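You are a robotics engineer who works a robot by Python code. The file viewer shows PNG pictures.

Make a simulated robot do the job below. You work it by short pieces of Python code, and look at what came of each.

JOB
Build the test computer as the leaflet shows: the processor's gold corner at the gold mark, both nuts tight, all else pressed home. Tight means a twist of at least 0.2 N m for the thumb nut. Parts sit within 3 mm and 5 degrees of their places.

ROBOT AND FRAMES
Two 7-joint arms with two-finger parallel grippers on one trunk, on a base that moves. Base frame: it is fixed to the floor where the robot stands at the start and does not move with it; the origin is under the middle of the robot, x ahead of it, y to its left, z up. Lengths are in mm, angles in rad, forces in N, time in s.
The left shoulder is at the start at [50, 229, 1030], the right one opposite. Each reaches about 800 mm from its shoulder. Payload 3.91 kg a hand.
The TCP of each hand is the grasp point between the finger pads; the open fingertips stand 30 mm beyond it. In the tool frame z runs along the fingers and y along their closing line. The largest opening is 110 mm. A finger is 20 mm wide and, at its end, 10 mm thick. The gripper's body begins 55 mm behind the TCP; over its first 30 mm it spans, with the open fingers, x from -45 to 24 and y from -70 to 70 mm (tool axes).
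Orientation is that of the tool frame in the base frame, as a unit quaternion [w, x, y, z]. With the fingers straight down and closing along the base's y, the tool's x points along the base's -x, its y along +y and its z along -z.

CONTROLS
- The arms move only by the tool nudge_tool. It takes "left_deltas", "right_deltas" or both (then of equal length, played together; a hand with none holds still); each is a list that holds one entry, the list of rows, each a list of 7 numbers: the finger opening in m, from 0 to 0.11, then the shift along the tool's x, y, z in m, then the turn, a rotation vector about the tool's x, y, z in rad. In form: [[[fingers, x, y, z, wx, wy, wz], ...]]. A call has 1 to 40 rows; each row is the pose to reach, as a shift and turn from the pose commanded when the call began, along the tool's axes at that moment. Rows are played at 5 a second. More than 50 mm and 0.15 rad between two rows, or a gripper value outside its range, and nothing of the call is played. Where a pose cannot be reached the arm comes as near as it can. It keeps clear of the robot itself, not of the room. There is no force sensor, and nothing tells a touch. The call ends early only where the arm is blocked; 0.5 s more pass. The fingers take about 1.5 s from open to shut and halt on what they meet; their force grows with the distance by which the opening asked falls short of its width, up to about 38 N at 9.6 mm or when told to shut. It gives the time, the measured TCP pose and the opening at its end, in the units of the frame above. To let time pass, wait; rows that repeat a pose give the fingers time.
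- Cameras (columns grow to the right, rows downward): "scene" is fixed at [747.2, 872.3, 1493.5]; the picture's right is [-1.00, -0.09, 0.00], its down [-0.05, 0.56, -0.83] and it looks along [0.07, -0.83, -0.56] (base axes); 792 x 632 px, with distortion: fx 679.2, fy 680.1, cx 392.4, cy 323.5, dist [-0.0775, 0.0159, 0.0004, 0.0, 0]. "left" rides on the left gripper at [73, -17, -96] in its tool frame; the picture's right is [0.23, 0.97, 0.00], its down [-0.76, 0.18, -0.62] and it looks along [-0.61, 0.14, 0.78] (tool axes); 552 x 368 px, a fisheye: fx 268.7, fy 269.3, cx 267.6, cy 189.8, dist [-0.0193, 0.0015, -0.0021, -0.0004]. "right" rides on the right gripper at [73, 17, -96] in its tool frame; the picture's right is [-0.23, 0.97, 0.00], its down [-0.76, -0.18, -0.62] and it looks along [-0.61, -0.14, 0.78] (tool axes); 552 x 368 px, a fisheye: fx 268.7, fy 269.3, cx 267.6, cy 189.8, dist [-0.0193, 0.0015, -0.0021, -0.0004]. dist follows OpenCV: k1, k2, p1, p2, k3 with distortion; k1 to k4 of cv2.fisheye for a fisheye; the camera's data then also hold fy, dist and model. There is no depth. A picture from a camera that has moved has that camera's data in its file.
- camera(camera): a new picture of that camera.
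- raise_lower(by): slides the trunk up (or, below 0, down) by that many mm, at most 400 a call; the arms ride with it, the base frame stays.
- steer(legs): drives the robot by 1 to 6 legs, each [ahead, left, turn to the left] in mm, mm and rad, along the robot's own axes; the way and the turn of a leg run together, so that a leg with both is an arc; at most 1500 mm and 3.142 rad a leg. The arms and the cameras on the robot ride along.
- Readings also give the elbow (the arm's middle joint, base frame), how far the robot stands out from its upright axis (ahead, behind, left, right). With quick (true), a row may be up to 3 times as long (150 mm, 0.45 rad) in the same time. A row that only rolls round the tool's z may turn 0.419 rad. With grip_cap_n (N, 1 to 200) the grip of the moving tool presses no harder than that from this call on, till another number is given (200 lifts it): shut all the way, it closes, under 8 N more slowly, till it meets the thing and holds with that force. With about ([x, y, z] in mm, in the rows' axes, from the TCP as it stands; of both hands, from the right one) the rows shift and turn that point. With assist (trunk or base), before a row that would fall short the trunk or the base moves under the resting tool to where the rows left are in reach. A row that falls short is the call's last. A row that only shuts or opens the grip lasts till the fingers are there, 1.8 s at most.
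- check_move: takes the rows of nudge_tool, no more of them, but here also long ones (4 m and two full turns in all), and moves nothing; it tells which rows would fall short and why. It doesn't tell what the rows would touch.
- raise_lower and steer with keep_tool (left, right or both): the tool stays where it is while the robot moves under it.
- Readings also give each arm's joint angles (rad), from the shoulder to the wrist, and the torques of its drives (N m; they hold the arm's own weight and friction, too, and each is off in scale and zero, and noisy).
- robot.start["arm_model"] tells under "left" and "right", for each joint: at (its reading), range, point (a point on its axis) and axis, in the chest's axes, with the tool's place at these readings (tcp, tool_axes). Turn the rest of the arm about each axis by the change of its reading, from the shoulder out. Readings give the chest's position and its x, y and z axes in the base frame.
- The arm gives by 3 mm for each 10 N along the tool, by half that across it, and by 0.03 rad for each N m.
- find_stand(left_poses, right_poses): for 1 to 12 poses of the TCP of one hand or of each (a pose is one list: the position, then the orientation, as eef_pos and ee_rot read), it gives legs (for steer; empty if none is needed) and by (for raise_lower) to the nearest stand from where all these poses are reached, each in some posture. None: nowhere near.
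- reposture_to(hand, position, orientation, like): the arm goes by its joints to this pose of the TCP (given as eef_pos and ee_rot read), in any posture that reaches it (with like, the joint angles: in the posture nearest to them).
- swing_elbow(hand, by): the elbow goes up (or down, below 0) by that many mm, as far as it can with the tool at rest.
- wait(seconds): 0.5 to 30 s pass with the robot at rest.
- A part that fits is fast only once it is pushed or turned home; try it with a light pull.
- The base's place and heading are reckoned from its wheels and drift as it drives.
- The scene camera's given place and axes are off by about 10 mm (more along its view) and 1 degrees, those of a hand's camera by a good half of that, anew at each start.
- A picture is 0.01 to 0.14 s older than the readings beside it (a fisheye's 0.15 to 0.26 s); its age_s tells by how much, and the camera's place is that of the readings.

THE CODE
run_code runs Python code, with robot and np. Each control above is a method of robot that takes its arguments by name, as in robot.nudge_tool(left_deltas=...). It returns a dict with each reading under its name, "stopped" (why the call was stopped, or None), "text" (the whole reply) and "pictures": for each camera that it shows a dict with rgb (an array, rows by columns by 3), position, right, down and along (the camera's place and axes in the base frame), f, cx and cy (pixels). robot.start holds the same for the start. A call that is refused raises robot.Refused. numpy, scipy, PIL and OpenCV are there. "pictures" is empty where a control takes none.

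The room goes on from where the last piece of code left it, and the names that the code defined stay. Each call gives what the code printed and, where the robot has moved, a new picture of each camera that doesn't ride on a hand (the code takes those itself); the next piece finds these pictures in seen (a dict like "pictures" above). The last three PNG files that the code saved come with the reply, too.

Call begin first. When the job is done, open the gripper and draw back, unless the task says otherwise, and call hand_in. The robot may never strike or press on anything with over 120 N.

Request:
begin()

```text
The code runs in /workdir/runs/start0.
t: 0.0
left_eef_pos: [484.5, 145.1, 1084.9]
left_ee_rot: [-0.001, 0.0, 1.0, 0.0]
left_gripper_width: 110.1
left_joint angles: [1.963, 0.473, -1.372, 1.325, -1.299, 2.011, -2.194]
left_joint torques: [14.9, -0.02, 5.48, -1.47, -0.06, -0.06, 0.05]
left_elbow: [311.8, 351.9, 1142.7]
right_eef_pos: [388.3, -271.4, 1108.6]
right_ee_rot: [0.001, 0.0, 1.0, 0.001]
right_gripper_width: 110.0
right_joint angles: [2.29, 0.93, -1.635, 1.696, -1.047, 2.011, -2.269]
right_joint torques: [8.9, -2.64, 3.11, -2.28, -0.02, -0.07, 0.09]
right_elbow: [202.9, -464.0, 1162.6]
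trunk travel left (down, up): [-250.0, 253.0]
robot x, y, heading: [-3.3, 1.3, 0.003]
stands out: [532.0, 295.0, 421.0, 529.0]
chest position: [0.5, -0.5, 1029.0]
chest axes: [[1.0, 0.0, 0.0], [0.0, 1.0, 0.0], [0.0, 0.0, 1.0]]
at 0 s; pictures: scene
```

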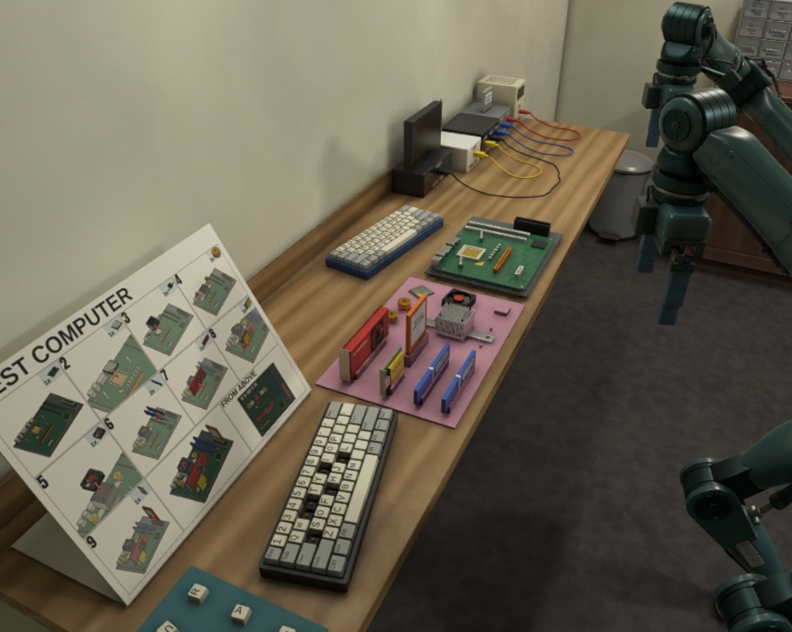

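```python
import json, os
from PIL import Image
s=robot.start
for k,v in s.items():
    if k not in('pictures','text'): print(k, v)
print(os.getcwd(), os.listdir('.'))
for k,v in s['pictures'].items():
    print(k,{a:b for a,b in v.items() if a!='rgb'})
for c in ('left','right'):
    r=robot.camera(camera=c)
    p=r['pictures'][c]
    print({a:b for a,b in p.items() if a!='rgb'})
    Image.fromarray(p['rgb']).resize((1104,736),Image.LANCZOS).save(c+'.png')
im=Image.fromarray(s['pictures']['scene']['rgb'])
im.crop((0,200,330,620)).resize((1320,1680),Image.LANCZOS).save('leaf.png')
```

```text
stopped None
t 0.0
left_eef_pos [484.5, 145.1, 1084.9]
left_ee_rot [-0.001, 0.0, 1.0, 0.0]
left_gripper_width 110.1
left_joint angles [1.963, 0.473, -1.372, 1.325, -1.299, 2.011, -2.194]
left_joint torques [14.9, -0.02, 5.48, -1.47, -0.06, -0.06, 0.05]
left_elbow [311.8, 351.9, 1142.7]
right_eef_pos [388.3, -271.4, 1108.6]
right_ee_rot [0.001, 0.0, 1.0, 0.001]
right_gripper_width 110.0
right_joint angles [2.29, 0.93, -1.635, 1.696, -1.047, 2.011, -2.269]
right_joint torques [8.9, -2.64, 3.11, -2.28, -0.02, -0.07, 0.09]
right_elbow [202.9, -464.0, 1162.6]
trunk travel left (down, up) [-250.0, 253.0]
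robot x, y, heading [-3.3, 1.3, 0.003]
stands out [532.0, 295.0, 421.0, 529.0]
chest position [0.5, -0.5, 1029.0]
chest axes [[1.0, 0.0, 0.0], [0.0, 1.0, 0.0], [0.0, 0.0, 1.0]]
arm_model {'left': {'at': [1.96332, 0.47316, -1.37253, 1.32418, -1.29783, 2.00992, -2.19336], 'range': [[-1.15192, 2.96706], [-0.40143, 2.56563], [-2.56563, 2.56563], [0.03491, 2.51327], [-2.86234, 2.86234], [-2.00713, 2.00713], [-3.00197, 3.00197]], 'point': [[50.0, 164.6, 0.0], [50.0, 229.0, 0.0], [126.5, 271.4, 31.7], [311.7, 352.8, 112.6], [376.7, 295.4, 158.4], [484.4, 145.4, 245.1], [484.4, 145.4, 190.1]], 'axis': [[0.0, -1.0, 0.0], [-0.3826, 0.0, 0.9239], [-0.8224, -0.4557, -0.3405], [0.458, -0.1754, -0.8715], [-0.5279, 0.735, -0.4254], [0.8122, 0.5834, 0.0002], [-0.0003, 0.0001, 1.0]], 'slides': [False, False, False, False, False, False, False], 'tcp': [484.4, 145.4, 55.1], 'tool_axes': [[-1.0, -0.0004, -0.0003], [-0.0004, 1.0, -0.0001], [0.0003, -0.0001, -1.0]]}, 'right': {'at': [2.28987, 0.92974, -1.6345, 1.69611, -1.04772, 2.00992, -2.26806], 'range': [[-1.15192, 2.96706], [-0.40143, 2.56563], [-2.56563, 2.56563], [0.03491, 2.51327], [-2.86234, 2.86234], [-2.00713, 2.00713], [-3.00197, 3.00197]], 'point': [[50.0, -164.6, 0.0], [50.0, -229.0, 0.0], [91.8, -303.5, 36.6], [202.4, -465.5, 131.7], [268.8, -413.5, 181.6], [387.6, -272.2, 268.5], [387.6, -272.1, 213.5]], 'axis': [[0.0, -1.0, 0.0], [0.6588, 0.0, -0.7524], [0.45, -0.8015, 0.394], [-0.619, 0.0381, 0.7845], [0.5824, 0.6924, 0.4259], [-0.7656, 0.6433, 0.0013], [-0.0005, 0.0015, -1.0]], 'slides': [False, False, False, False, False, False, False], 'tcp': [387.5, -271.9, 78.5], 'tool_axes': [[-1.0, 0.0015, 0.0005], [0.0015, 1.0, 0.0015], [-0.0005, 0.0015, -1.0]]}}
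/workdir/runs/start0 ['now.json', '.link', '.new', '.mark', '.shown', 'printed.txt', 'pics']
scene {'position': array([ 747.2,  872.3, 1493.5]), 'right': array([-0.9961, -0.0885,  0.    ]), 'down': array([-0.0494,  0.5561, -0.8297]), 'along': array([ 0.0734, -0.8264, -0.5582]), 'f': 679.2, 'cx': 392.4, 'cy': 323.5, 'fy': 680.1, 'dist': array([-0.0775,  0.0159,  0.0004,  0.    ,  0.    ]), 'model': 'radial', 'age_s': 0.042}
right {'position': array([ 315.6, -254.5, 1204.9]), 'right': array([2.282e-01, 9.736e-01, 1.000e-04]), 'down': array([ 0.7616, -0.1785,  0.6229]), 'along': array([ 0.6066, -0.142 , -0.7823]), 'f': 268.7, 'cx': 267.6, 'cy': 189.8, 'fy': 269.3, 'dist': array([-0.0193,  0.0015, -0.0021, -0.0004]), 'model': 'fisheye', 'age_s': 0.208}
left {'position': array([ 411.8,  129.1, 1180.9]), 'right': array([-2.277e-01,  9.737e-01,  8.000e-04]), 'down': array([0.7615, 0.1776, 0.6233]), 'along': array([ 0.6068,  0.1426, -0.782 ]), 'f': 268.7, 'cx': 267.6, 'cy': 189.8, 'fy': 269.3, 'dist': array([-0.0193,  0.0015, -0.0021, -0.0004]), 'model': 'fisheye', 'age_s': 0.23}
{'position': array([ 411.8,  129.1, 1180.9]), 'right': array([-2.277e-01,  9.737e-01,  8.000e-04]), 'down': array([0.7615, 0.1776, 0.6233]), 'along': array([ 0.6068,  0.1426, -0.782 ]), 'f': 268.7, 'cx': 267.6, 'cy': 189.8, 'fy': 269.3, 'dist': array([-0.0193,  0.0015, -0.0021, -0.0004]), 'model': 'fisheye', 'age_s': 0.23}
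{'position': array([ 315.6, -254.5, 1204.9]), 'right': array([2.282e-01, 9.736e-01, 1.000e-04]), 'down': array([ 0.7616, -0.1785,  0.6229]), 'along': array([ 0.6066, -0.142 , -0.7823]), 'f': 268.7, 'cx': 267.6, 'cy': 189.8, 'fy': 269.3, 'dist': array([-0.0193,  0.0015, -0.0021, -0.0004]), 'model': 'fisheye', 'age_s': 0.208}
at 0 s; pictures: left.png, right.png, leaf.png
```

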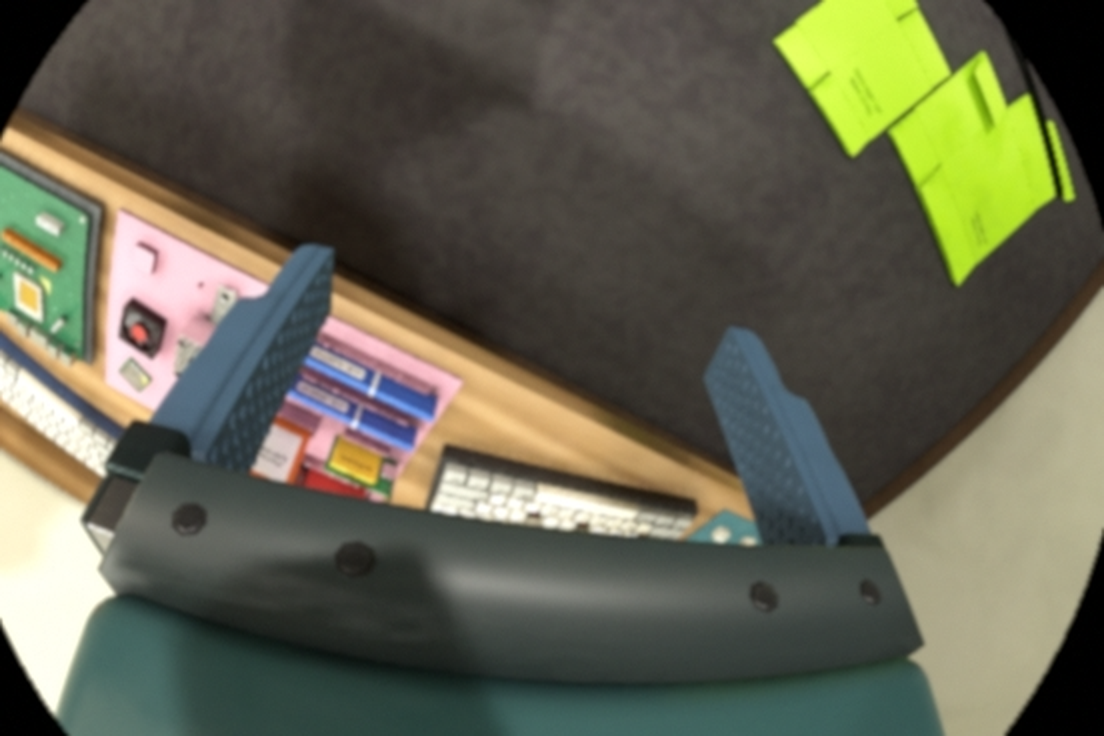

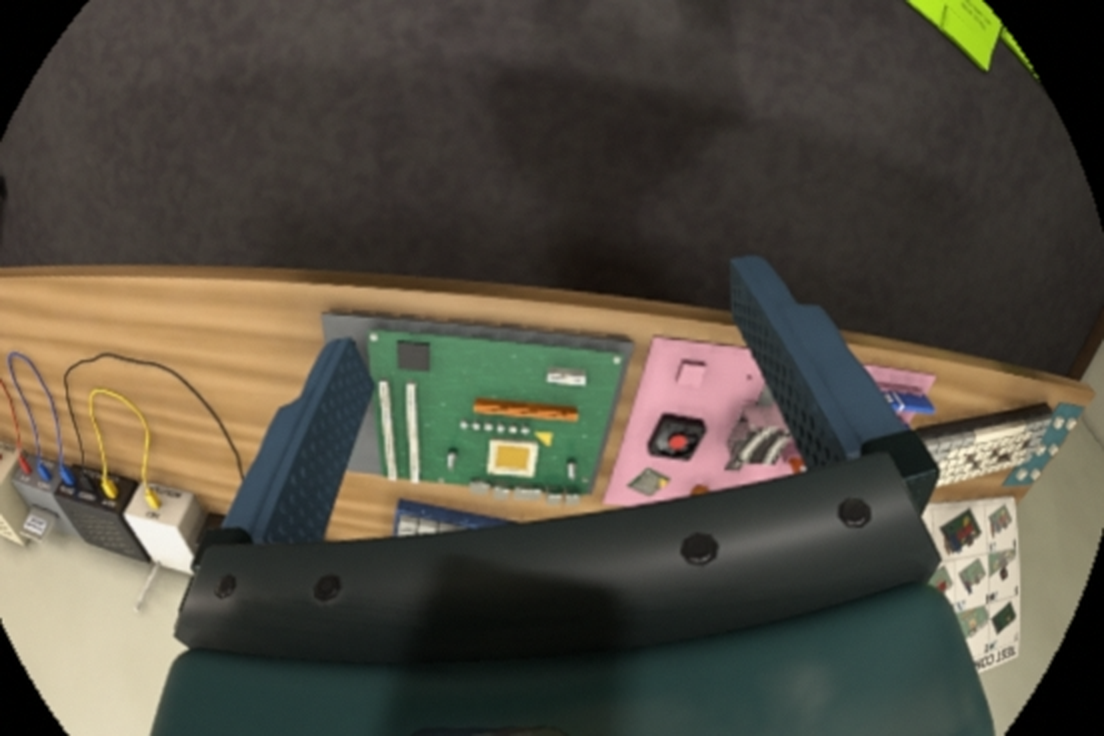

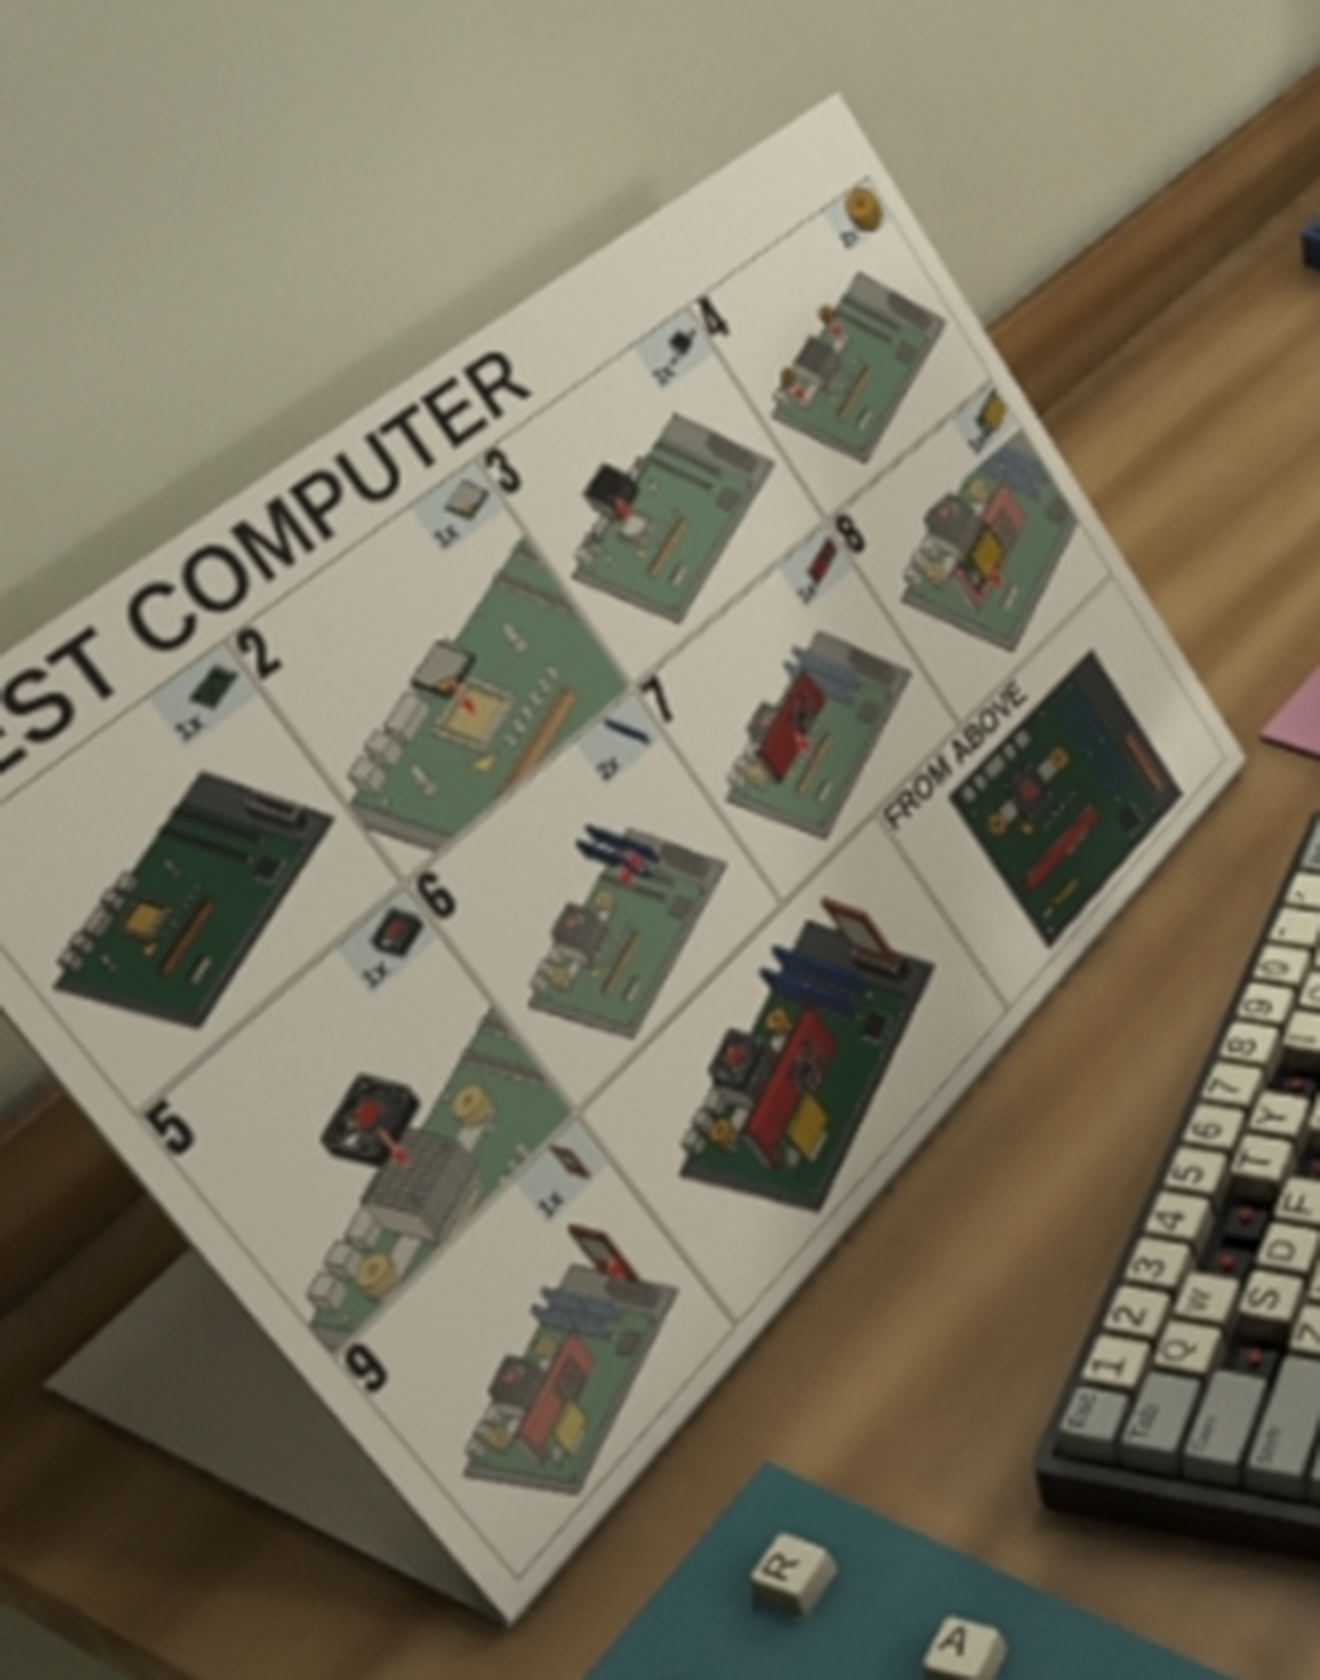

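```python
lib = r'''
import numpy as np, cv2, time, pickle, os
from PIL import Image, ImageDraw
from scipy.spatial.transform import Rotation as Rot
from scipy.optimize import least_squares
np.set_printoptions(precision=2, suppress=True, linewidth=160)
def q2R(q): return Rot.from_quat([q[1],q[2],q[3],q[0]]).as_matrix()
def R2q(R):
    q=Rot.from_matrix(R).as_quat(); return [q[3],q[0],q[1],q[2]]
def camR(p):
    M=np.array([p['right'],p['down'],p['along']]).T
    u,s,vt=np.linalg.svd(M); return u@vt
def Kof(p): return np.array([[p['f'],0,p['cx']],[0,p['fy'],p['cy']],[0,0,1.]])
def proj(p,P):
    P=np.atleast_2d(np.array(P,float))
    X=(P-p['position'])@camR(p)
    if p['model']=='fisheye':
        r=np.hypot(X[:,0],X[:,1]); th=np.arctan2(r,X[:,2]); k=p['dist']
        thd=th*(1+k[0]*th**2+k[1]*th**4+k[2]*th**6+k[3]*th**8)
        s=thd/np.maximum(r,1e-9)
        return np.c_[p['f']*X[:,0]*s+p['cx'],p['fy']*X[:,1]*s+p['cy']]
    x=X[:,0]/X[:,2]; y=X[:,1]/X[:,2]; k1,k2,p1,p2,k3=p['dist']; r2=x*x+y*y
    d=1+k1*r2+k2*r2**2+k3*r2**3
    xd=x*d+2*p1*x*y+p2*(r2+2*x*x); yd=y*d+p1*(r2+2*y*y)+2*p2*x*y
    return np.c_[p['f']*xd+p['cx'],p['fy']*yd+p['cy']]
def ray(p,uv):
    uv=np.atleast_2d(np.array(uv,float))
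    if p['model']=='fisheye':
        x=(uv[:,0]-p['cx'])/p['f']; y=(uv[:,1]-p['cy'])/p['fy']; thd=np.hypot(x,y); th=thd.copy(); k=p['dist']
        for i in range(20): th=thd/(1+k[0]*th**2+k[1]*th**4+k[2]*th**6+k[3]*th**8)
        s=np.sin(th)/np.maximum(thd,1e-9); d=np.c_[x*s,y*s,np.cos(th)]
    else:
        n=cv2.undistortPoints(uv.reshape(-1,1,2),Kof(p),np.array(p['dist'])).reshape(-1,2)
        d=np.c_[n,np.ones(len(n))]; d/=np.linalg.norm(d,axis=1)[:,None]
    return d@camR(p).T
def onz(p,uv,z):
    d=ray(p,uv); t=(z-p['position'][2])/d[:,2]; return p['position']+d*t[:,None]
def tri(obs):
    A=np.zeros((3,3)); b=np.zeros(3)
    for p,uv in obs:
        d=ray(p,uv)[0]; M=np.eye(3)-np.outer(d,d); A+=M; b+=M@p['position']
    X=np.linalg.solve(A,b)
    return X,[float(np.round(np.linalg.norm(proj(p,X)[0]-uv),2)) for p,uv in obs]
def crop(p,box,sc,name=None,grid=20,pts=None):
    rgb=p['rgb'] if isinstance(p,dict) else p
    x0,y0,x1,y1=box
    im=Image.fromarray(rgb).crop(box).resize((int((x1-x0)*sc),int((y1-y0)*sc)),Image.BICUBIC)
    d=ImageDraw.Draw(im)
    if grid:
        for x in range((x0//grid+1)*grid,x1,grid):
            X=(x-x0+.5)*sc; d.line([X,0,X,8],fill=(255,255,0)); d.text((X+2,8),str(x),fill=(255,255,0))
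        for y in range((y0//grid+1)*grid,y1,grid):
            Y=(y-y0+.5)*sc; d.line([0,Y,8,Y],fill=(255,255,0)); d.text((10,Y-5),str(y),fill=(255,255,0))
    if pts is not None:
        for u,v in pts:
            X=(u-x0+.5)*sc;Y=(v-y0+.5)*sc; d.line([X-4,Y,X+4,Y],fill=(255,0,255)); d.line([X,Y-4,X,Y+4],fill=(255,0,255))
    if name: im.save(name)
    return im
'''
open('lib.py','w').write(lib)
exec(lib)
S0=robot.start['pictures']['scene']
R0=robot.camera(camera='right')['pictures']['right']
L0=robot.camera(camera='left')['pictures']['left']
crop(S0,(300,190,580,440),5,'a.png')
crop(R0,(140,130,480,270),4,'b.png')
```

```text
at 0 s; pictures: a.png, b.png
```

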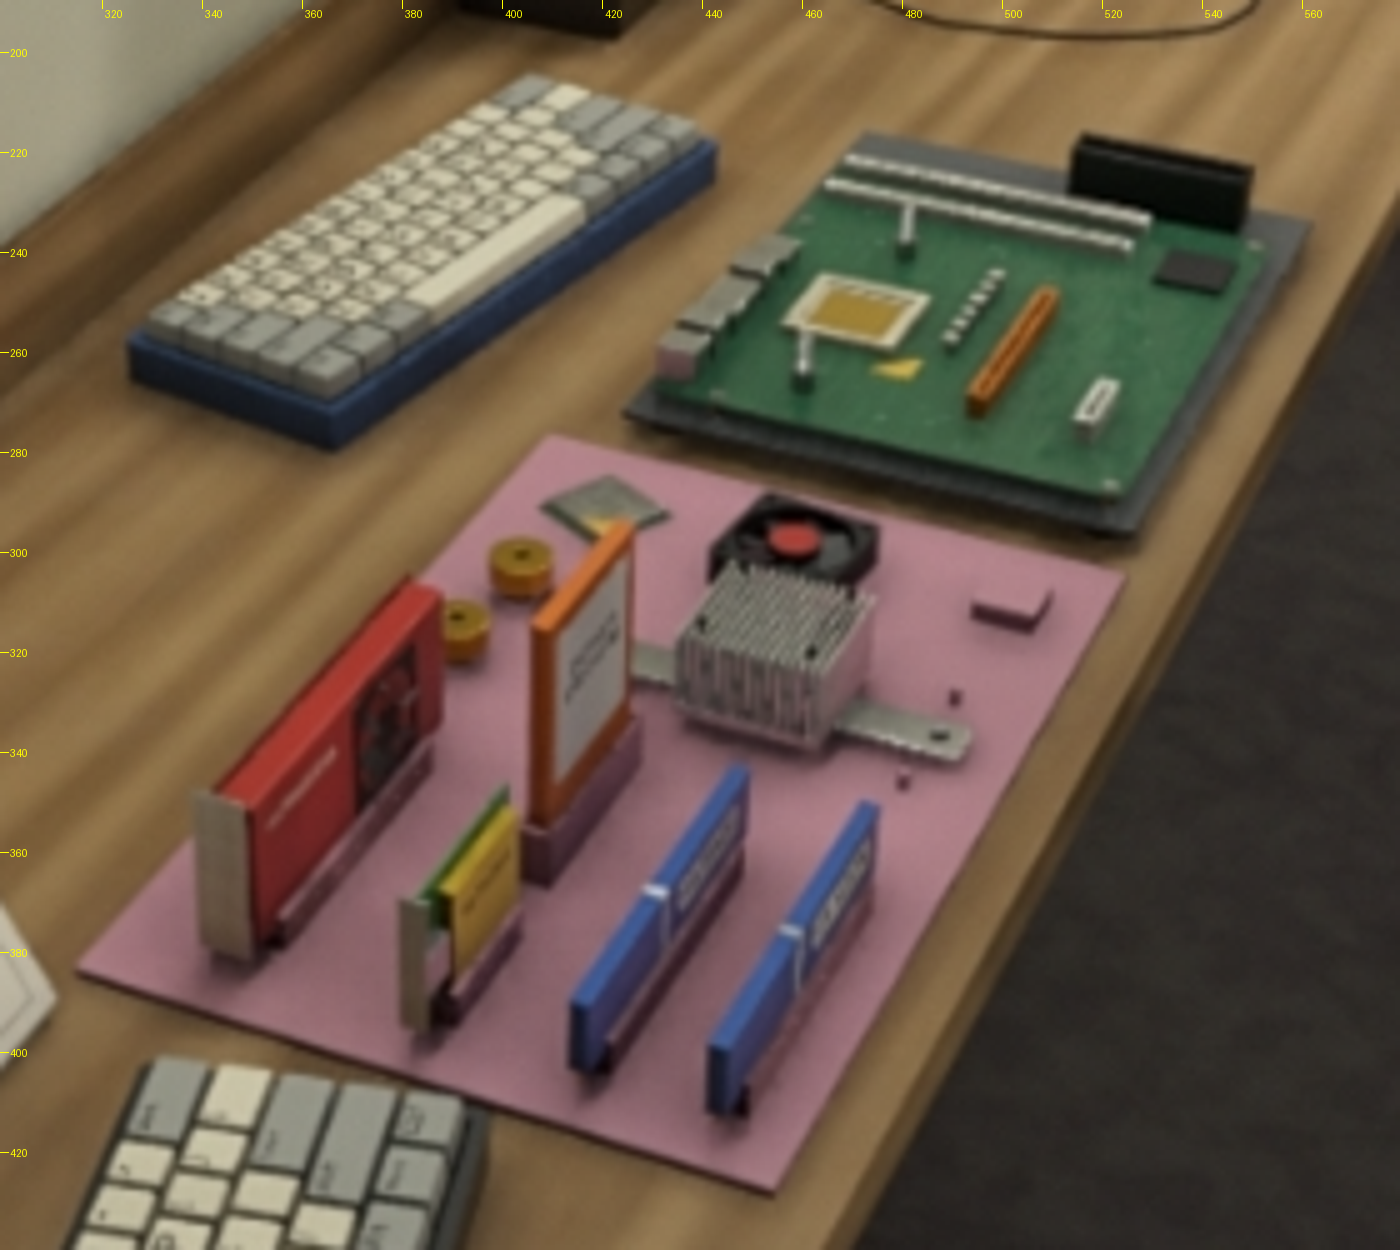

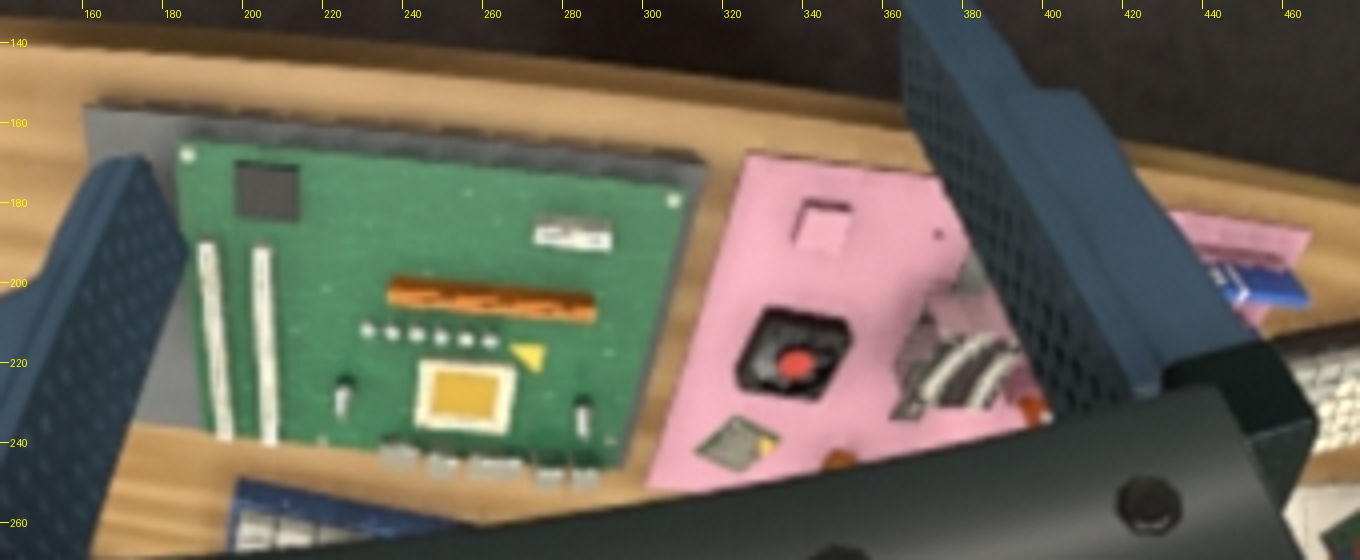

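```python
print(tri([(S0,(524.5,304.5)),(R0,(326,167.5)),(L0,(60,104))]))
print(tri([(S0,(409,276.5)),(R0,(301,251)),(L0,(53,191))]))
print(tri([(S0,(454,428)),(R0,(467,187.5)),(L0,(231,190.5))]))
print('gold',tri([(S0,(470.5,252)),(R0,(256,228.5)),(L0,(14,148))]))
print('fan',tri([(S0,(458,297)),(R0,(338.5,220.5)),(L0,(70,166))]))
for z in (760,):
  print(onz(S0,[(524.5,304.5),(409,276.5),(454,428),(315,383),(630,134),(385,632),(125,606),(311,389),(15,546)],z))
```

```text
(array([ 594.93, -211.75,  812.73]), [2.72, 0.68, 2.71])
(array([ 816.32, -290.98,  814.46]), [3.16, 0.7, 1.97])
(array([720.74, 130.62, 809.88]), [2.48, 0.53, 2.63])
gold (array([ 695.61, -367.38,  835.11]), [2.85, 0.79, 1.85])
fan (array([ 719.44, -199.64,  828.45]), [3.33, 0.6, 2.78])
[[  583.33  -305.83   760.  ]
 [  824.04  -397.4    760.  ]
 [  720.74    71.63   760.  ]
 [  959.68   -20.09   760.  ]
 [  142.53 -1430.87   760.  ]
 [  795.31   428.23   760.  ]
 [ 1112.88   426.41   760.  ]
 [  963.51    -3.55   760.  ]
 [ 1296.66   357.68   760.  ]]
at 0 s; pictures: none, as the robot has not moved
```

```python
lib2 = r'''
ST={'last':None}
CMD={}
def meas(h,r=None):
    r=r or ST['last']; return np.array(r[h+'_eef_pos'],float), q2R(r[h+'_ee_rot'])
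def upd(r):
    if 'left_eef_pos' in r: ST['last']=r
    return r
def sync(h=None):
    for k in ([h] if h else ['left','right']): CMD[k]=meas(k)
def show(h=None,r=None):
    r=r or ST['last']
    for k in ([h] if h else ['left','right']):
        p,R=meas(k,r)
        print(k,'pos',p,'cmd-meas',(CMD[k][0]-p) if k in CMD else None,'rot err(deg)',np.degrees(Rot.from_matrix(CMD[k][1]@R.T).as_rotvec()) if k in CMD else None,'w',r[k+'_gripper_width'],'q',r[k+'_joint angles'],'tau',r[k+'_joint torques'],'stopped',r.get('stopped'))
GR={'left':110.,'right':110.}
def mkrows(h,way,w=None,step=40,rstep=0.12):
    p0,R0=CMD[h]; rows=[]; pa,Ra=p0,R0; w=GR[h] if w is None else w
    for pb,Rb in way:
        pb=np.array(pb,float); rv=Rot.from_matrix(Ra.T@Rb).as_rotvec()
        n=int(max(1,np.ceil(np.linalg.norm(pb-pa)/step-1e-6),np.ceil(np.linalg.norm(rv)/rstep-1e-6)))
        for i in range(1,n+1):
            p=pa+(pb-pa)*i/n; R=Ra@Rot.from_rotvec(rv*i/n).as_matrix()
            rows.append((p,R))
        pa,Ra=pb,Rb
    return rows
def torows(h,poses,w):
    p0,R0=CMD[h]
    return [[w/1000.]+list(R0.T@(p-p0)/1000.)+list(Rot.from_matrix(R0.T@R).as_rotvec()) for p,R in poses]
def path(h,way,w=None,step=40,rstep=0.12,**kw):
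    if w is not None: GR[h]=w
    poses=mkrows(h,way,None,step,rstep)
    while poses:
        n=min(len(poses),40)
        while n>1 and max(np.linalg.norm(Rot.from_matrix(CMD[h][1].T@R).as_rotvec()) for p,R in poses[:n])>2.9: n-=1
        ch,poses=poses[:n],poses[n:]
        r=upd(robot.nudge_tool(**{h+'_deltas':[torows(h,ch,GR[h])]},**kw))
        CMD[h]=ch[-1]
        if r.get('stopped'):
            print('STOPPED',r['stopped']); sync(h); return r
    return r
def go(h,p=None,R=None,**kw):
    return path(h,[(CMD[h][0] if p is None else p, CMD[h][1] if R is None else R)],**kw)
def rel(h,d,**kw): return go(h,CMD[h][0]+np.array(d,float),**kw)
def grip(h,w,**kw): return go(h,w=w,**kw)
def chk(h,way):
    p0,R0=CMD[h]
    r=robot.check_move(**{h+'_deltas':[torows(h,[(np.array(p,float),R) for p,R in way],GR[h])]})
    return r['text']
def Rz(a): return Rot.from_rotvec([0,0,a]).as_matrix()
def Rx(a): return Rot.from_rotvec([a,0,0]).as_matrix()
def Ry(a): return Rot.from_rotvec([0,a,0]).as_matrix()
RD=np.diag([-1.,1.,-1.])
PICS=[]
def cam(c,tag=''):
    r=upd(robot.camera(camera=c)); p=dict(r['pictures'][c]); p['cam']=c; p['tag']=tag; p['id']=len(PICS)
    rr=r if 'left_eef_pos' in r else ST['last']
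    if c!='scene':
        p['tcp'],p['R']=meas(c,rr); p['w']=rr[c+'_gripper_width']; p['q']=rr[c+'_joint angles']
    PICS.append(p); return p
def full(p,name,sc=2,pts=None):
    h,w=p['rgb'].shape[:2]; return crop(p,(0,0,w,h),sc,name,grid=50,pts=pts)
'''
open('lib2.py','w').write(lib2); exec(lib2)
upd(robot.start); sync()
r=robot.camera(camera='left'); print(r.keys()); print(r['text'])
O=np.array([595,-212,812.]); hd=-0.352
D=Rz(hd)
pts=onz(S0,[(524.5,304.5),(409,276.5),(454,428),(315,383),(630,134),(385,632),(125,606),(311,389),(15,546),(562,234),(527,296),(424,272),(473,216)],812)
print(pts); print((pts-O)@D)
print(tri([(S0,(209.5,223.5)),(R0,(462,333))]))
```

```text
dict_keys(['stopped', 'text', 'taken', 'pictures'])
taken
[[  594.95  -222.31   812.  ]
 [  818.59  -307.39   812.  ]
 [  722.62   128.4    812.  ]
 [  944.62    43.18   812.  ]
 [  185.4  -1267.59   812.  ]
 [  791.9    459.71   812.  ]
 [ 1086.95   458.02   812.  ]
 [  948.18    58.54   812.  ]
 [ 1257.7    394.17   812.  ]
 [  488.29  -529.64   812.  ]
 [  587.91  -253.51   812.  ]
 [  789.55  -328.27   812.  ]
 [  687.58  -605.36   812.  ]]
[[    3.51    -9.69     0.  ]
 [  242.77   -12.45     0.  ]
 [    2.43   363.52     0.  ]
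 [  240.2    360.07     0.  ]
 [  -20.55 -1132.09     0.  ]
 [  -46.76   698.42     0.  ]
 [  230.78   798.55     0.  ]
 [  238.25   375.72     0.  ]
 [  413.08   797.48     0.  ]
 [    9.34  -334.96     0.  ]
 [    7.66   -41.41     0.  ]
 [  222.71   -42.07     0.  ]
 [  222.52  -337.32     0.  ]]
(array([1043.99,  105.14, 1081.54]), [25.87, 11.78])
at 0 s; pictures: none, as the robot has not moved
```

```python
print(onz(L0,[(388,20),(427,78),(445,66),(479,142),(528,98),(491,26),(457,0)],0))
print(onz(R0,[(455,0),(494,34),(500,14)],0))
print(O+D@np.array([-425,350,0]), O+D@np.array([-425,-80,0]))
full(S0,'a.png',2)
```

```text
[[ 281.57  642.65    0.  ]
 [ 462.48  951.23    0.  ]
 [ 357.62 1028.37    0.  ]
 [ 655.71 1546.46    0.  ]
 [ 193.72 1830.74    0.  ]
 [  -8.89 1238.22    0.  ]
 [  -4.96  962.59    0.  ]]
[[ 312.69  681.25    0.  ]
 [ 477.62  973.94    0.  ]
 [ 350.45 1036.39    0.  ]]
[316.73 263.07 812.  ] [ 168.48 -140.57  812.  ]
at 0 s; pictures: a.png
```

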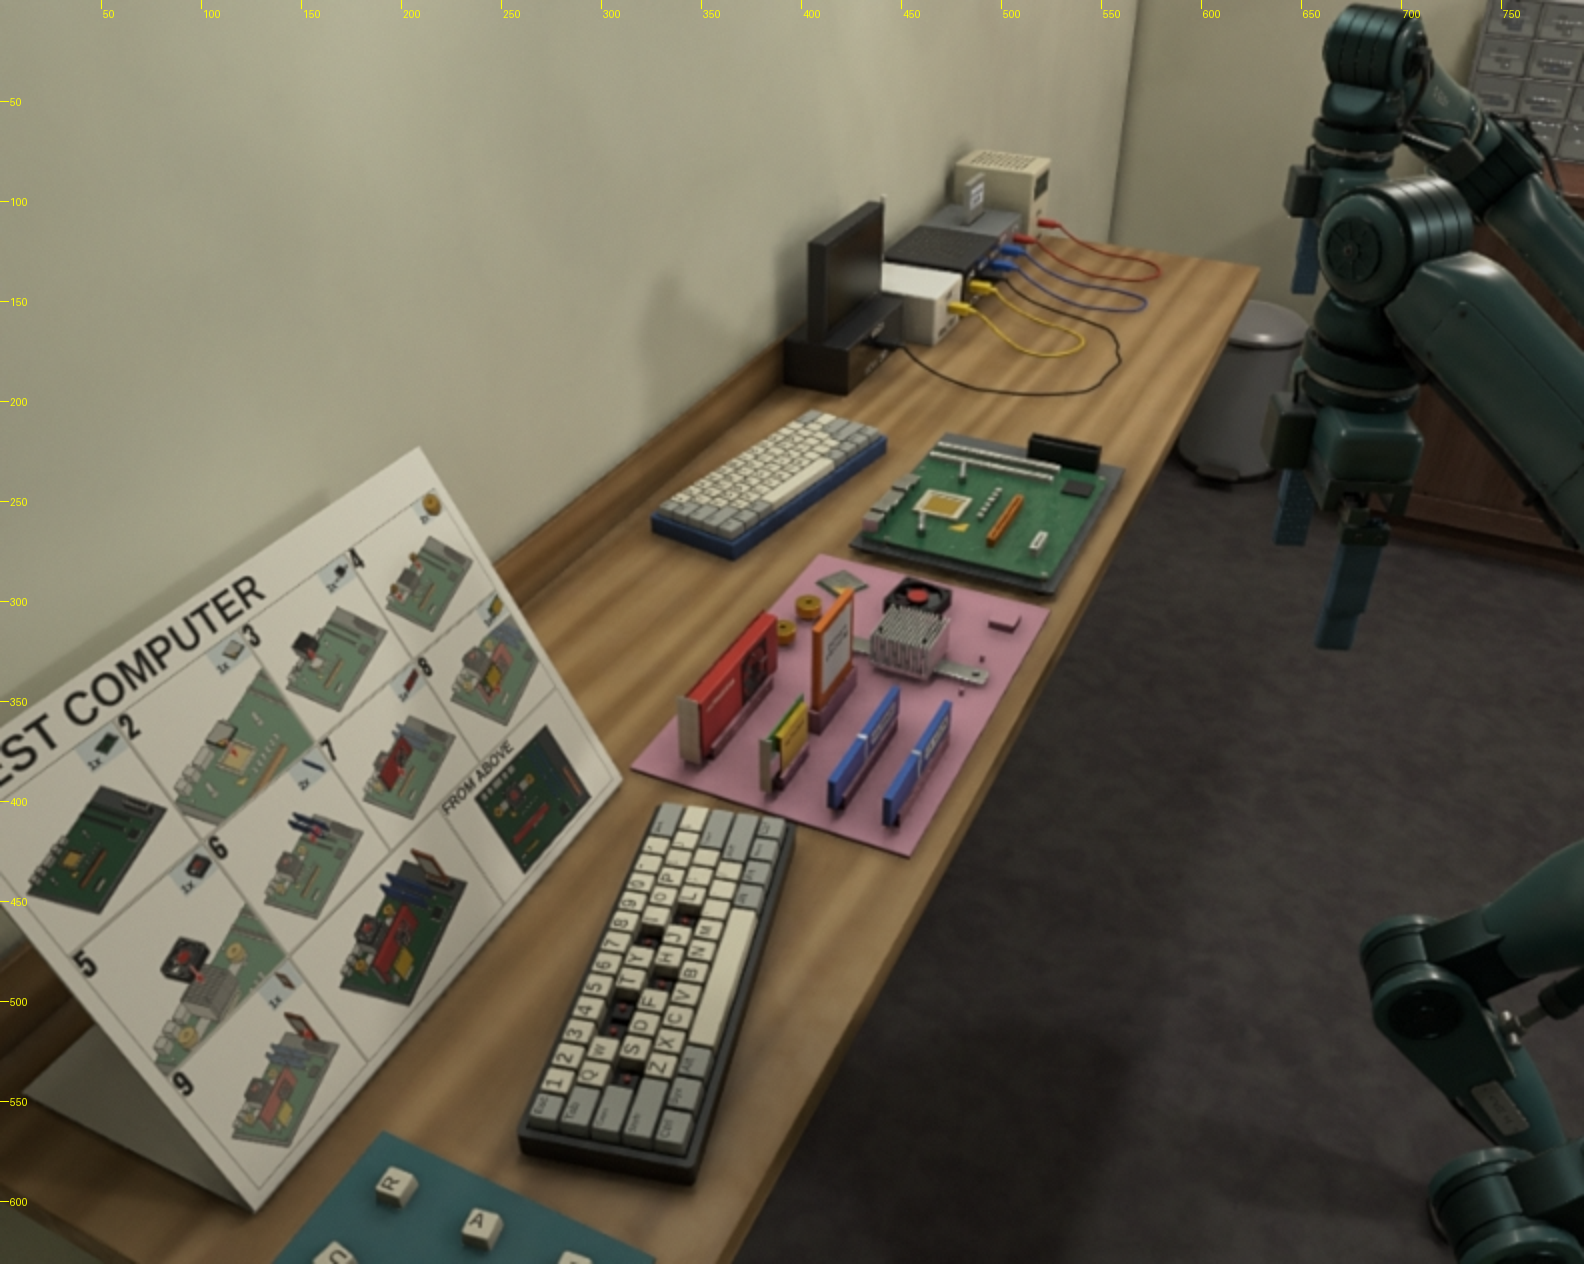

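```python
r=upd(robot.steer(legs=[[0,0,hd-0.003],[200,190,0]])); print(r['text']); sync()
```

```text
t: 3.6
left_eef_pos: [754.0, 83.5, 1083.9]
left_ee_rot: [0.0, 0.172, 0.985, 0.0]
left_gripper_width: 110.1
left_joint angles: [1.963, 0.473, -1.372, 1.325, -1.299, 2.011, -2.194]
left_joint torques: [14.57, 0.35, 5.13, -1.01, -0.08, -0.01, 0.05]
left_elbow: [662.3, 338.6, 1143.3]
right_eef_pos: [521.0, -276.0, 1108.7]
right_ee_rot: [0.0, 0.173, 0.985, 0.001]
right_gripper_width: 110.0
right_joint angles: [2.29, 0.93, -1.635, 1.696, -1.047, 2.011, -2.269]
right_joint torques: [9.06, -2.51, 3.28, -2.06, -0.01, -0.06, 0.07]
right_elbow: [282.3, -395.3, 1164.0]
trunk travel left (down, up): [-250.0, 253.0]
robot x, y, heading: [248.2, 108.4, -0.349]
stands out: [532.0, 295.0, 422.0, 529.0]
chest position: [248.3, 111.6, 1029.9]
chest axes: [[0.94, -0.3411, -0.0003], [0.3411, 0.94, -0.0002], [0.0003, 0.0001, 1.0]]
at 4 s; pictures: scene
```

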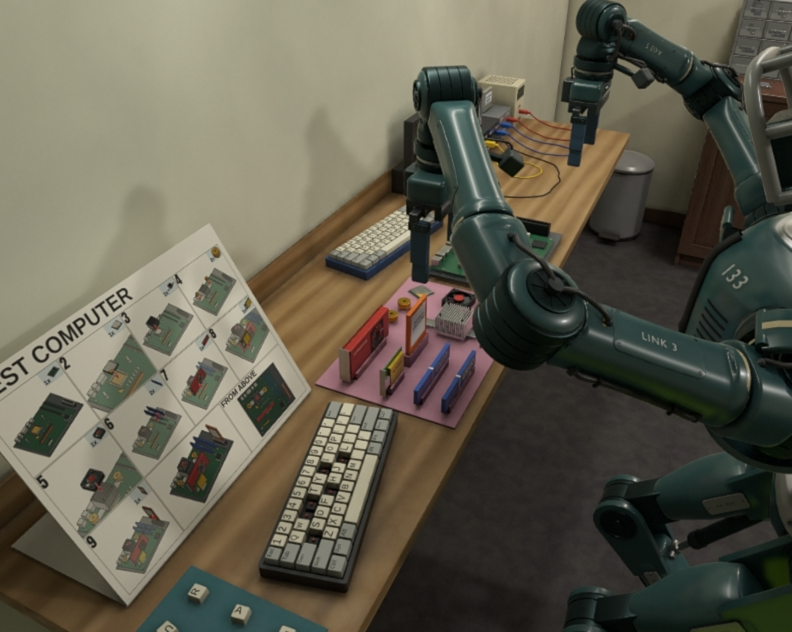

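```python
lib3=r'''
AM=robot.start['arm_model']
def fk(h,q,r=None):
    r=r or ST['last']; m=AM[h]; R=np.eye(3); t=np.zeros(3); pts=[]
    for i in range(7):
        a=np.array(m['axis'][i]); a=a/np.linalg.norm(a); c=np.array(m['point'][i])
        pts.append(R@c+t)
        Ri=Rot.from_rotvec(a*(q[i]-m['at'][i])).as_matrix()
        t=t+R@(c-Ri@c); R=R@Ri
    C=np.array(r['chest axes']).T; c0=np.array(r['chest position'])
    Rt=np.array(m['tool_axes']).T
    return C@(R@np.array(m['tcp'])+t)+c0, C@R@Rt, np.array(pts)@C.T+c0
def ik(h,p,R,q0=None,r=None,wq=1.0):
    r=r or ST['last']; q0=np.array(r[h+'_joint angles'] if q0 is None else q0); rg=np.array(AM[h]['range'])
    def f(q):
        pp,RR,_=fk(h,q,r); return np.r_[pp-p,300*Rot.from_matrix(RR@R.T).as_rotvec(),wq*(q-q0)]
    s=least_squares(f,np.clip(q0,rg[:,0]+.011,rg[:,1]-.011),bounds=(rg[:,0]+.01,rg[:,1]-.01))
    return s.x,float(np.linalg.norm(s.fun[:6]))
def W(u,v,z): return np.array([O[0],O[1],0])+D@np.array([u,v,z],float)
def U(P): return (np.array(P,float)-np.array([O[0],O[1],0]))@D
CAMT={'left':np.array([73,-17,-96.]),'right':np.array([73,17,-96.])}
def tool(yaw=0,pitch=0,roll=0):
    # desk-frame: yaw about z (deg), pitch>0 tips the fingers towards the tool's -x (away from the camera)
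    return D@Rz(np.radians(yaw))@Ry(-np.radians(pitch))@Rx(np.radians(roll))@RD
def lookpose(h,T,R,dist,ang=25):
    a=np.radians(ang); sg=1 if h=='left' else -1
    d=np.array([-np.sin(a)*0.974,sg*np.sin(a)*0.228,np.cos(a)])
    return np.array(T)-R@d*dist-R@CAMT[h]
'''
open('lib3.py','w').write(lib3); exec(lib3)
for h in CMD: print(fk(h,ST['last'][h+'_joint angles'])[0],CMD[h][0])
# knee
d=ray(S0,[(681,480),(714,600)])
for y in (0,60,120): print([S0['position']+k*(y-S0['position'][1])/k[1] for k in d])
print(U([248.2,108.4,0]))
R=tool(10,35); p=lookpose('left',W(320,590,960),R,300); print(U(p)); print(ik('left',p,R)); print(chk('left',[(p,R)]))
```

```text
[ 753.16   83.15 1084.77] [ 754.    83.5 1083.9]
[ 519.56 -276.29 1108.26] [ 521.  -276.  1108.7]
[array([308.98,   0.  , 599.81]), array([154.17,   0.  , 253.27])]
[array([339.12,  60.  , 661.28]), array([194.96,  60.  , 338.58])]
[array([369.26, 120.  , 722.75]), array([235.75, 120.  , 423.89])]
[-436.    181.19    0.  ]
[ 181.98  553.57 1075.12]
(array([ 1.92,  0.84, -1.47,  1.25, -1.79,  1.47, -2.59]), 0.0033233815058803335)
every row is in reach
at 4 s; pictures: scene
```

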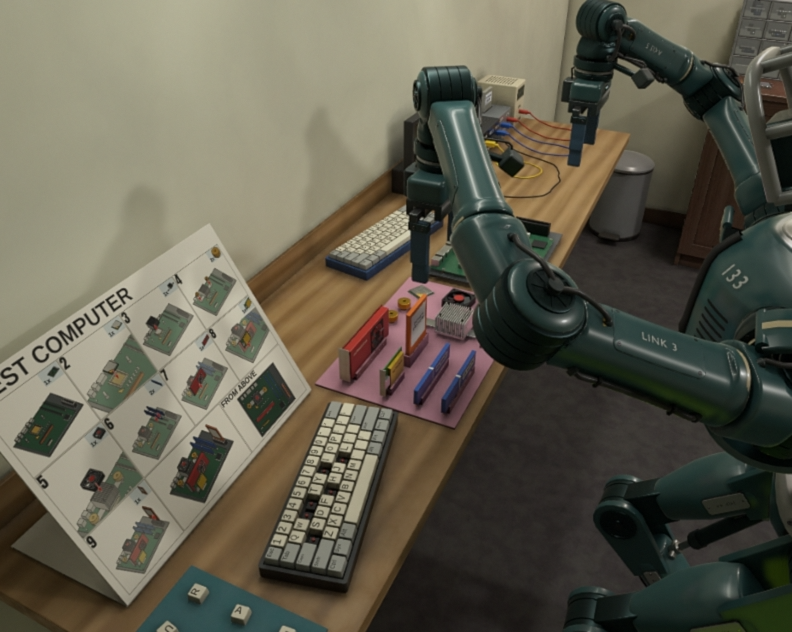

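```python
go('left',p,R); show('left')
robot.wait(seconds=0.5)
P=cam('left','leaf')
Image.fromarray(P['rgb'][::-1,::-1]).resize((1656,1104),Image.BICUBIC).save('a.png')
```

```text
left pos [ 957.5  240.  1080.1] cmd-meas [-0.82  4.89 -4.98] rot err(deg) [0.04 0.19 0.07] w 110.1 q [2.019, 0.829, -1.62, 1.236, -1.707, 1.419, -2.571] tau [14.55, -2.03, 5.61, -1.23, -0.46, -0.52, 0.15] stopped None
at 6 s; pictures: scene, a.png
```

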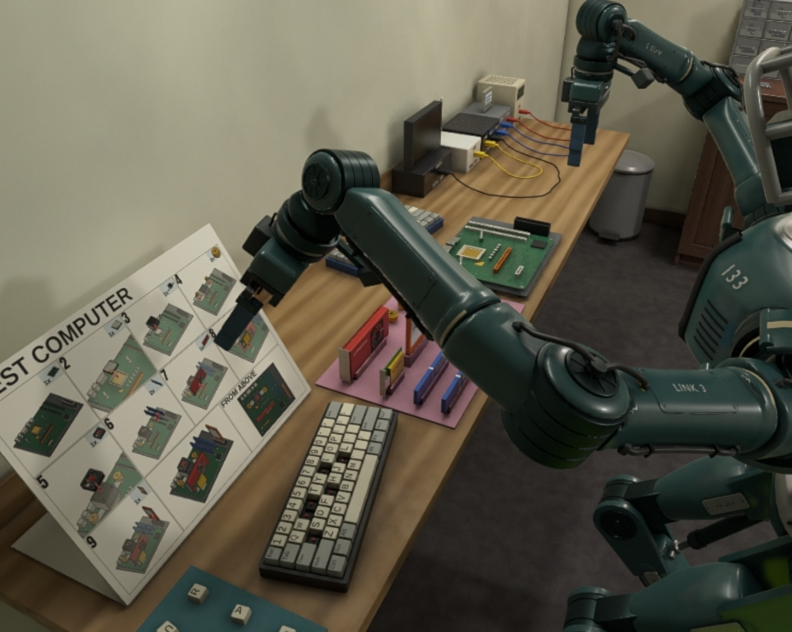

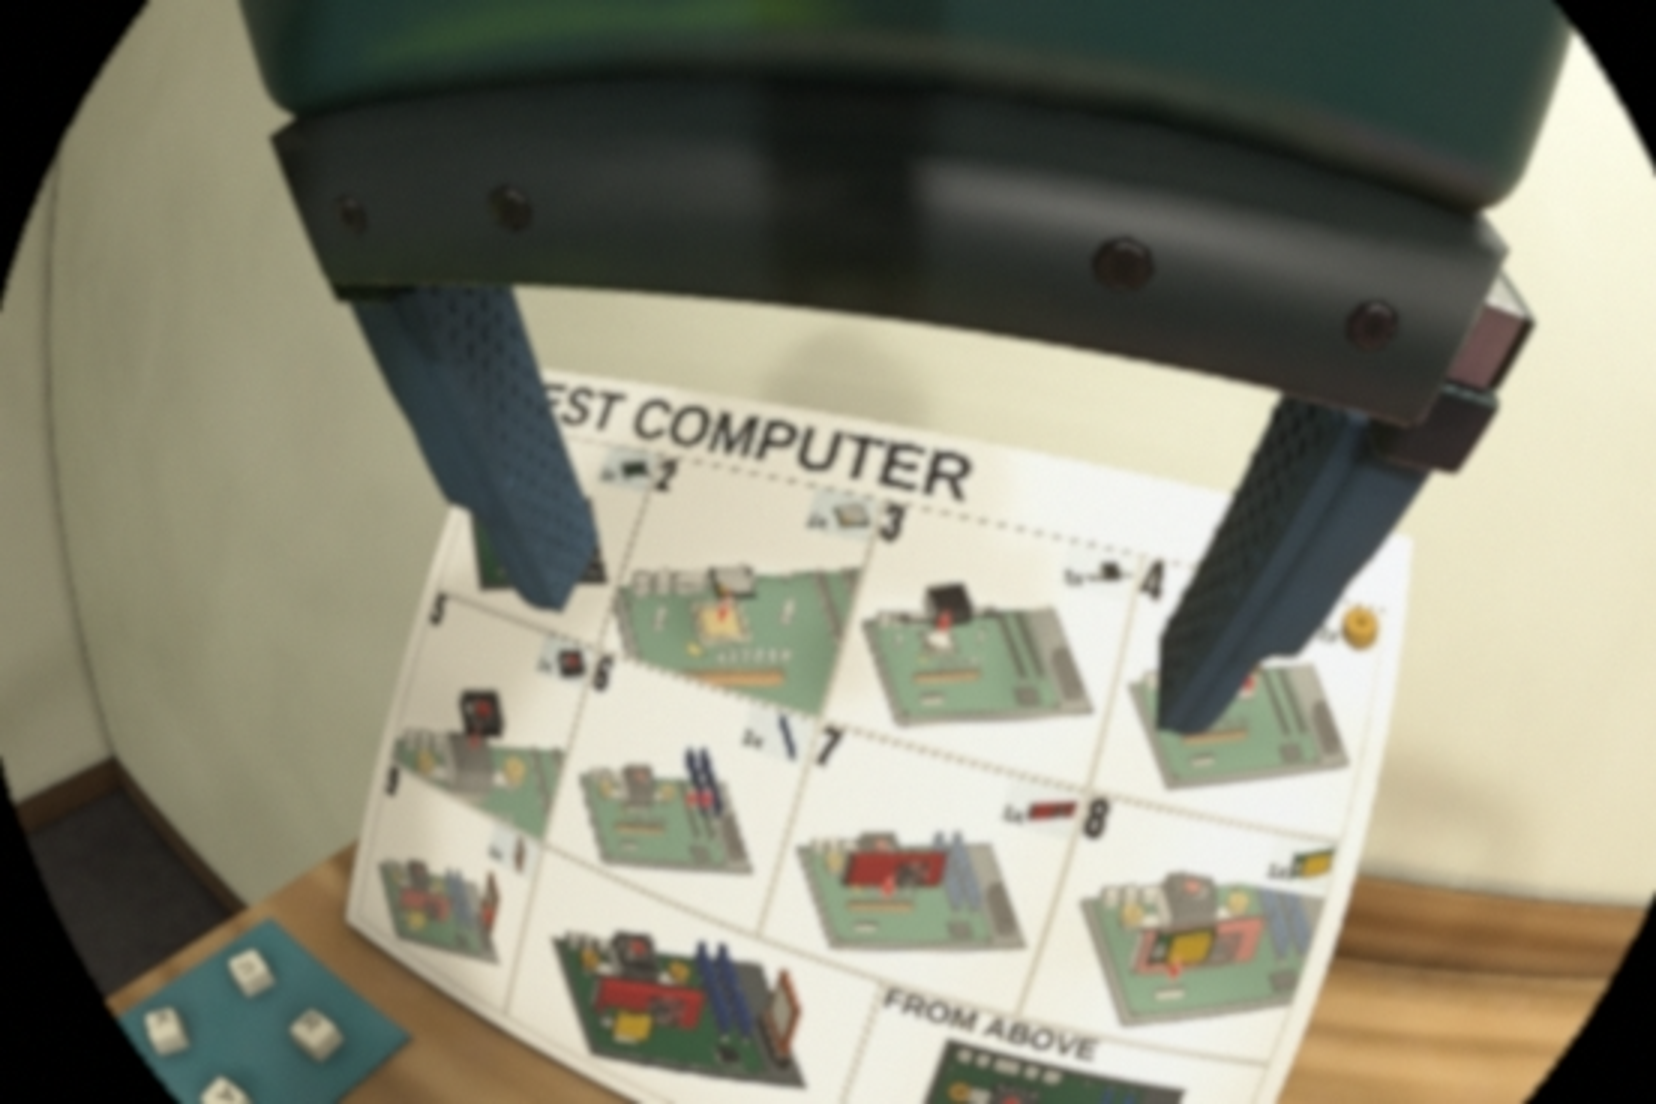

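```python
r=upd(robot.wait(seconds=0.5)); show('left')
def unflip(x,y,sc=3): return (551-((x+.5)/sc-.5),367-((y+.5)/sc-.5))
A=tri([(S0,(209.5,223.5)),(P,unflip(1411,537))]); print(U(A[0]),A[1])
B=tri([(S0,(127,606)),(P,unflip(346,917))]); print(U(B[0]),B[1])
C=tri([(S0,(215.5,251.5)),(P,unflip(1360,627))]); print(U(C[0]),C[1])
C=tri([(S0,(92,478)),(P,unflip(482,712))]); print(U(C[0]),C[1])
```

```text
left pos [ 957.2  239.9 1080.1] cmd-meas [-0.52  4.99 -4.98] rot err(deg) [-0.05  0.06 -0.08] w 110.1 q [2.019, 0.829, -1.621, 1.237, -1.707, 1.421, -2.571] tau [14.82, -2.46, 5.83, -1.01, -0.42, -0.62, 0.07] stopped None
[ 380.23  389.31 1071.61] [2.48, 2.87]
[222.94 798.93 814.8 ] [2.92, 1.97]
[ 361.52  406.56 1038.  ] [3.01, 3.75]
[290.76 742.51 932.24] [4.43, 3.64]
at 7 s; pictures: scene
```

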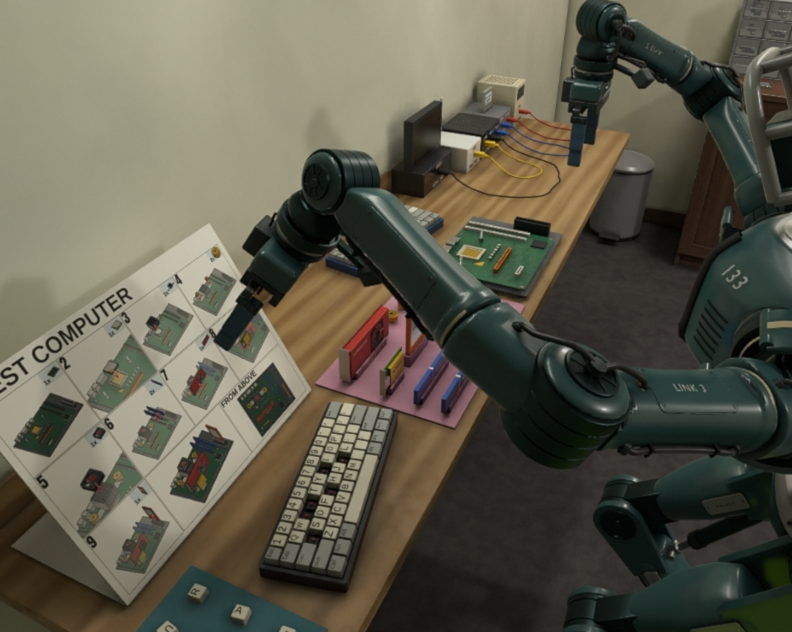

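```python
sync('left')
L0_=np.array([229,800,813.]); Lx=np.array([0.02,-1,0]); Ly=np.array([0.5,0.01,0.866]); Ln=np.cross(Lx,Ly)
def LP(a,b): return W(*(L0_+a*Lx+b*Ly))
print(Ln)
views=[]
for a,b,yaw in [(330,200,-5),(210,200,0),(100,200,15),(100,100,15),(210,70,0),(340,70,-5)]:
    R=tool(yaw,35); p=lookpose('left',LP(a,b),R,195,ang=28)
    tips=[U(p+R@np.array([x,y,30])) for x in(-10,10) for y in (-65,65)]
    body=[U(p+R@np.array([x,y,z])) for x in(-50,) for y in (-70,70) for z in (-55,-120)]
    print(U(p),ik('left',p,R)[1],min((t-L0_)@Ln for t in tips),min((t-L0_)@Ln for t in body),min(t[2] for t in tips))
    views.append((p,R))
```

```text
[-0.87 -0.02  0.5 ]
[ 278.54  473.1  1039.33] 0.012368421974024525 38.640871377608235 98.24993522519824 1009.0155439364858
[ 276.26  588.13 1039.33] 22.43203288843633 43.4020691357484 103.46500860692504 1009.0155439364858
[ 277.01  683.52 1039.33] 26.463956874052617 29.38687079536555 88.09926758570936 1009.0155439364858
[227.01 682.52 952.73] 0.005422770000598643 29.386870795365393 88.09926758570919 922.4155439364856
[211.26 586.83 926.75] 0.002691042641698481 43.40206913574846 103.4650086069251 896.4355439364856
[213.74 461.8  926.75] 0.002093141494338182 38.640871377608065 98.24993522519829 896.4355439364856
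at 7 s; pictures: none, as the robot has not moved
```

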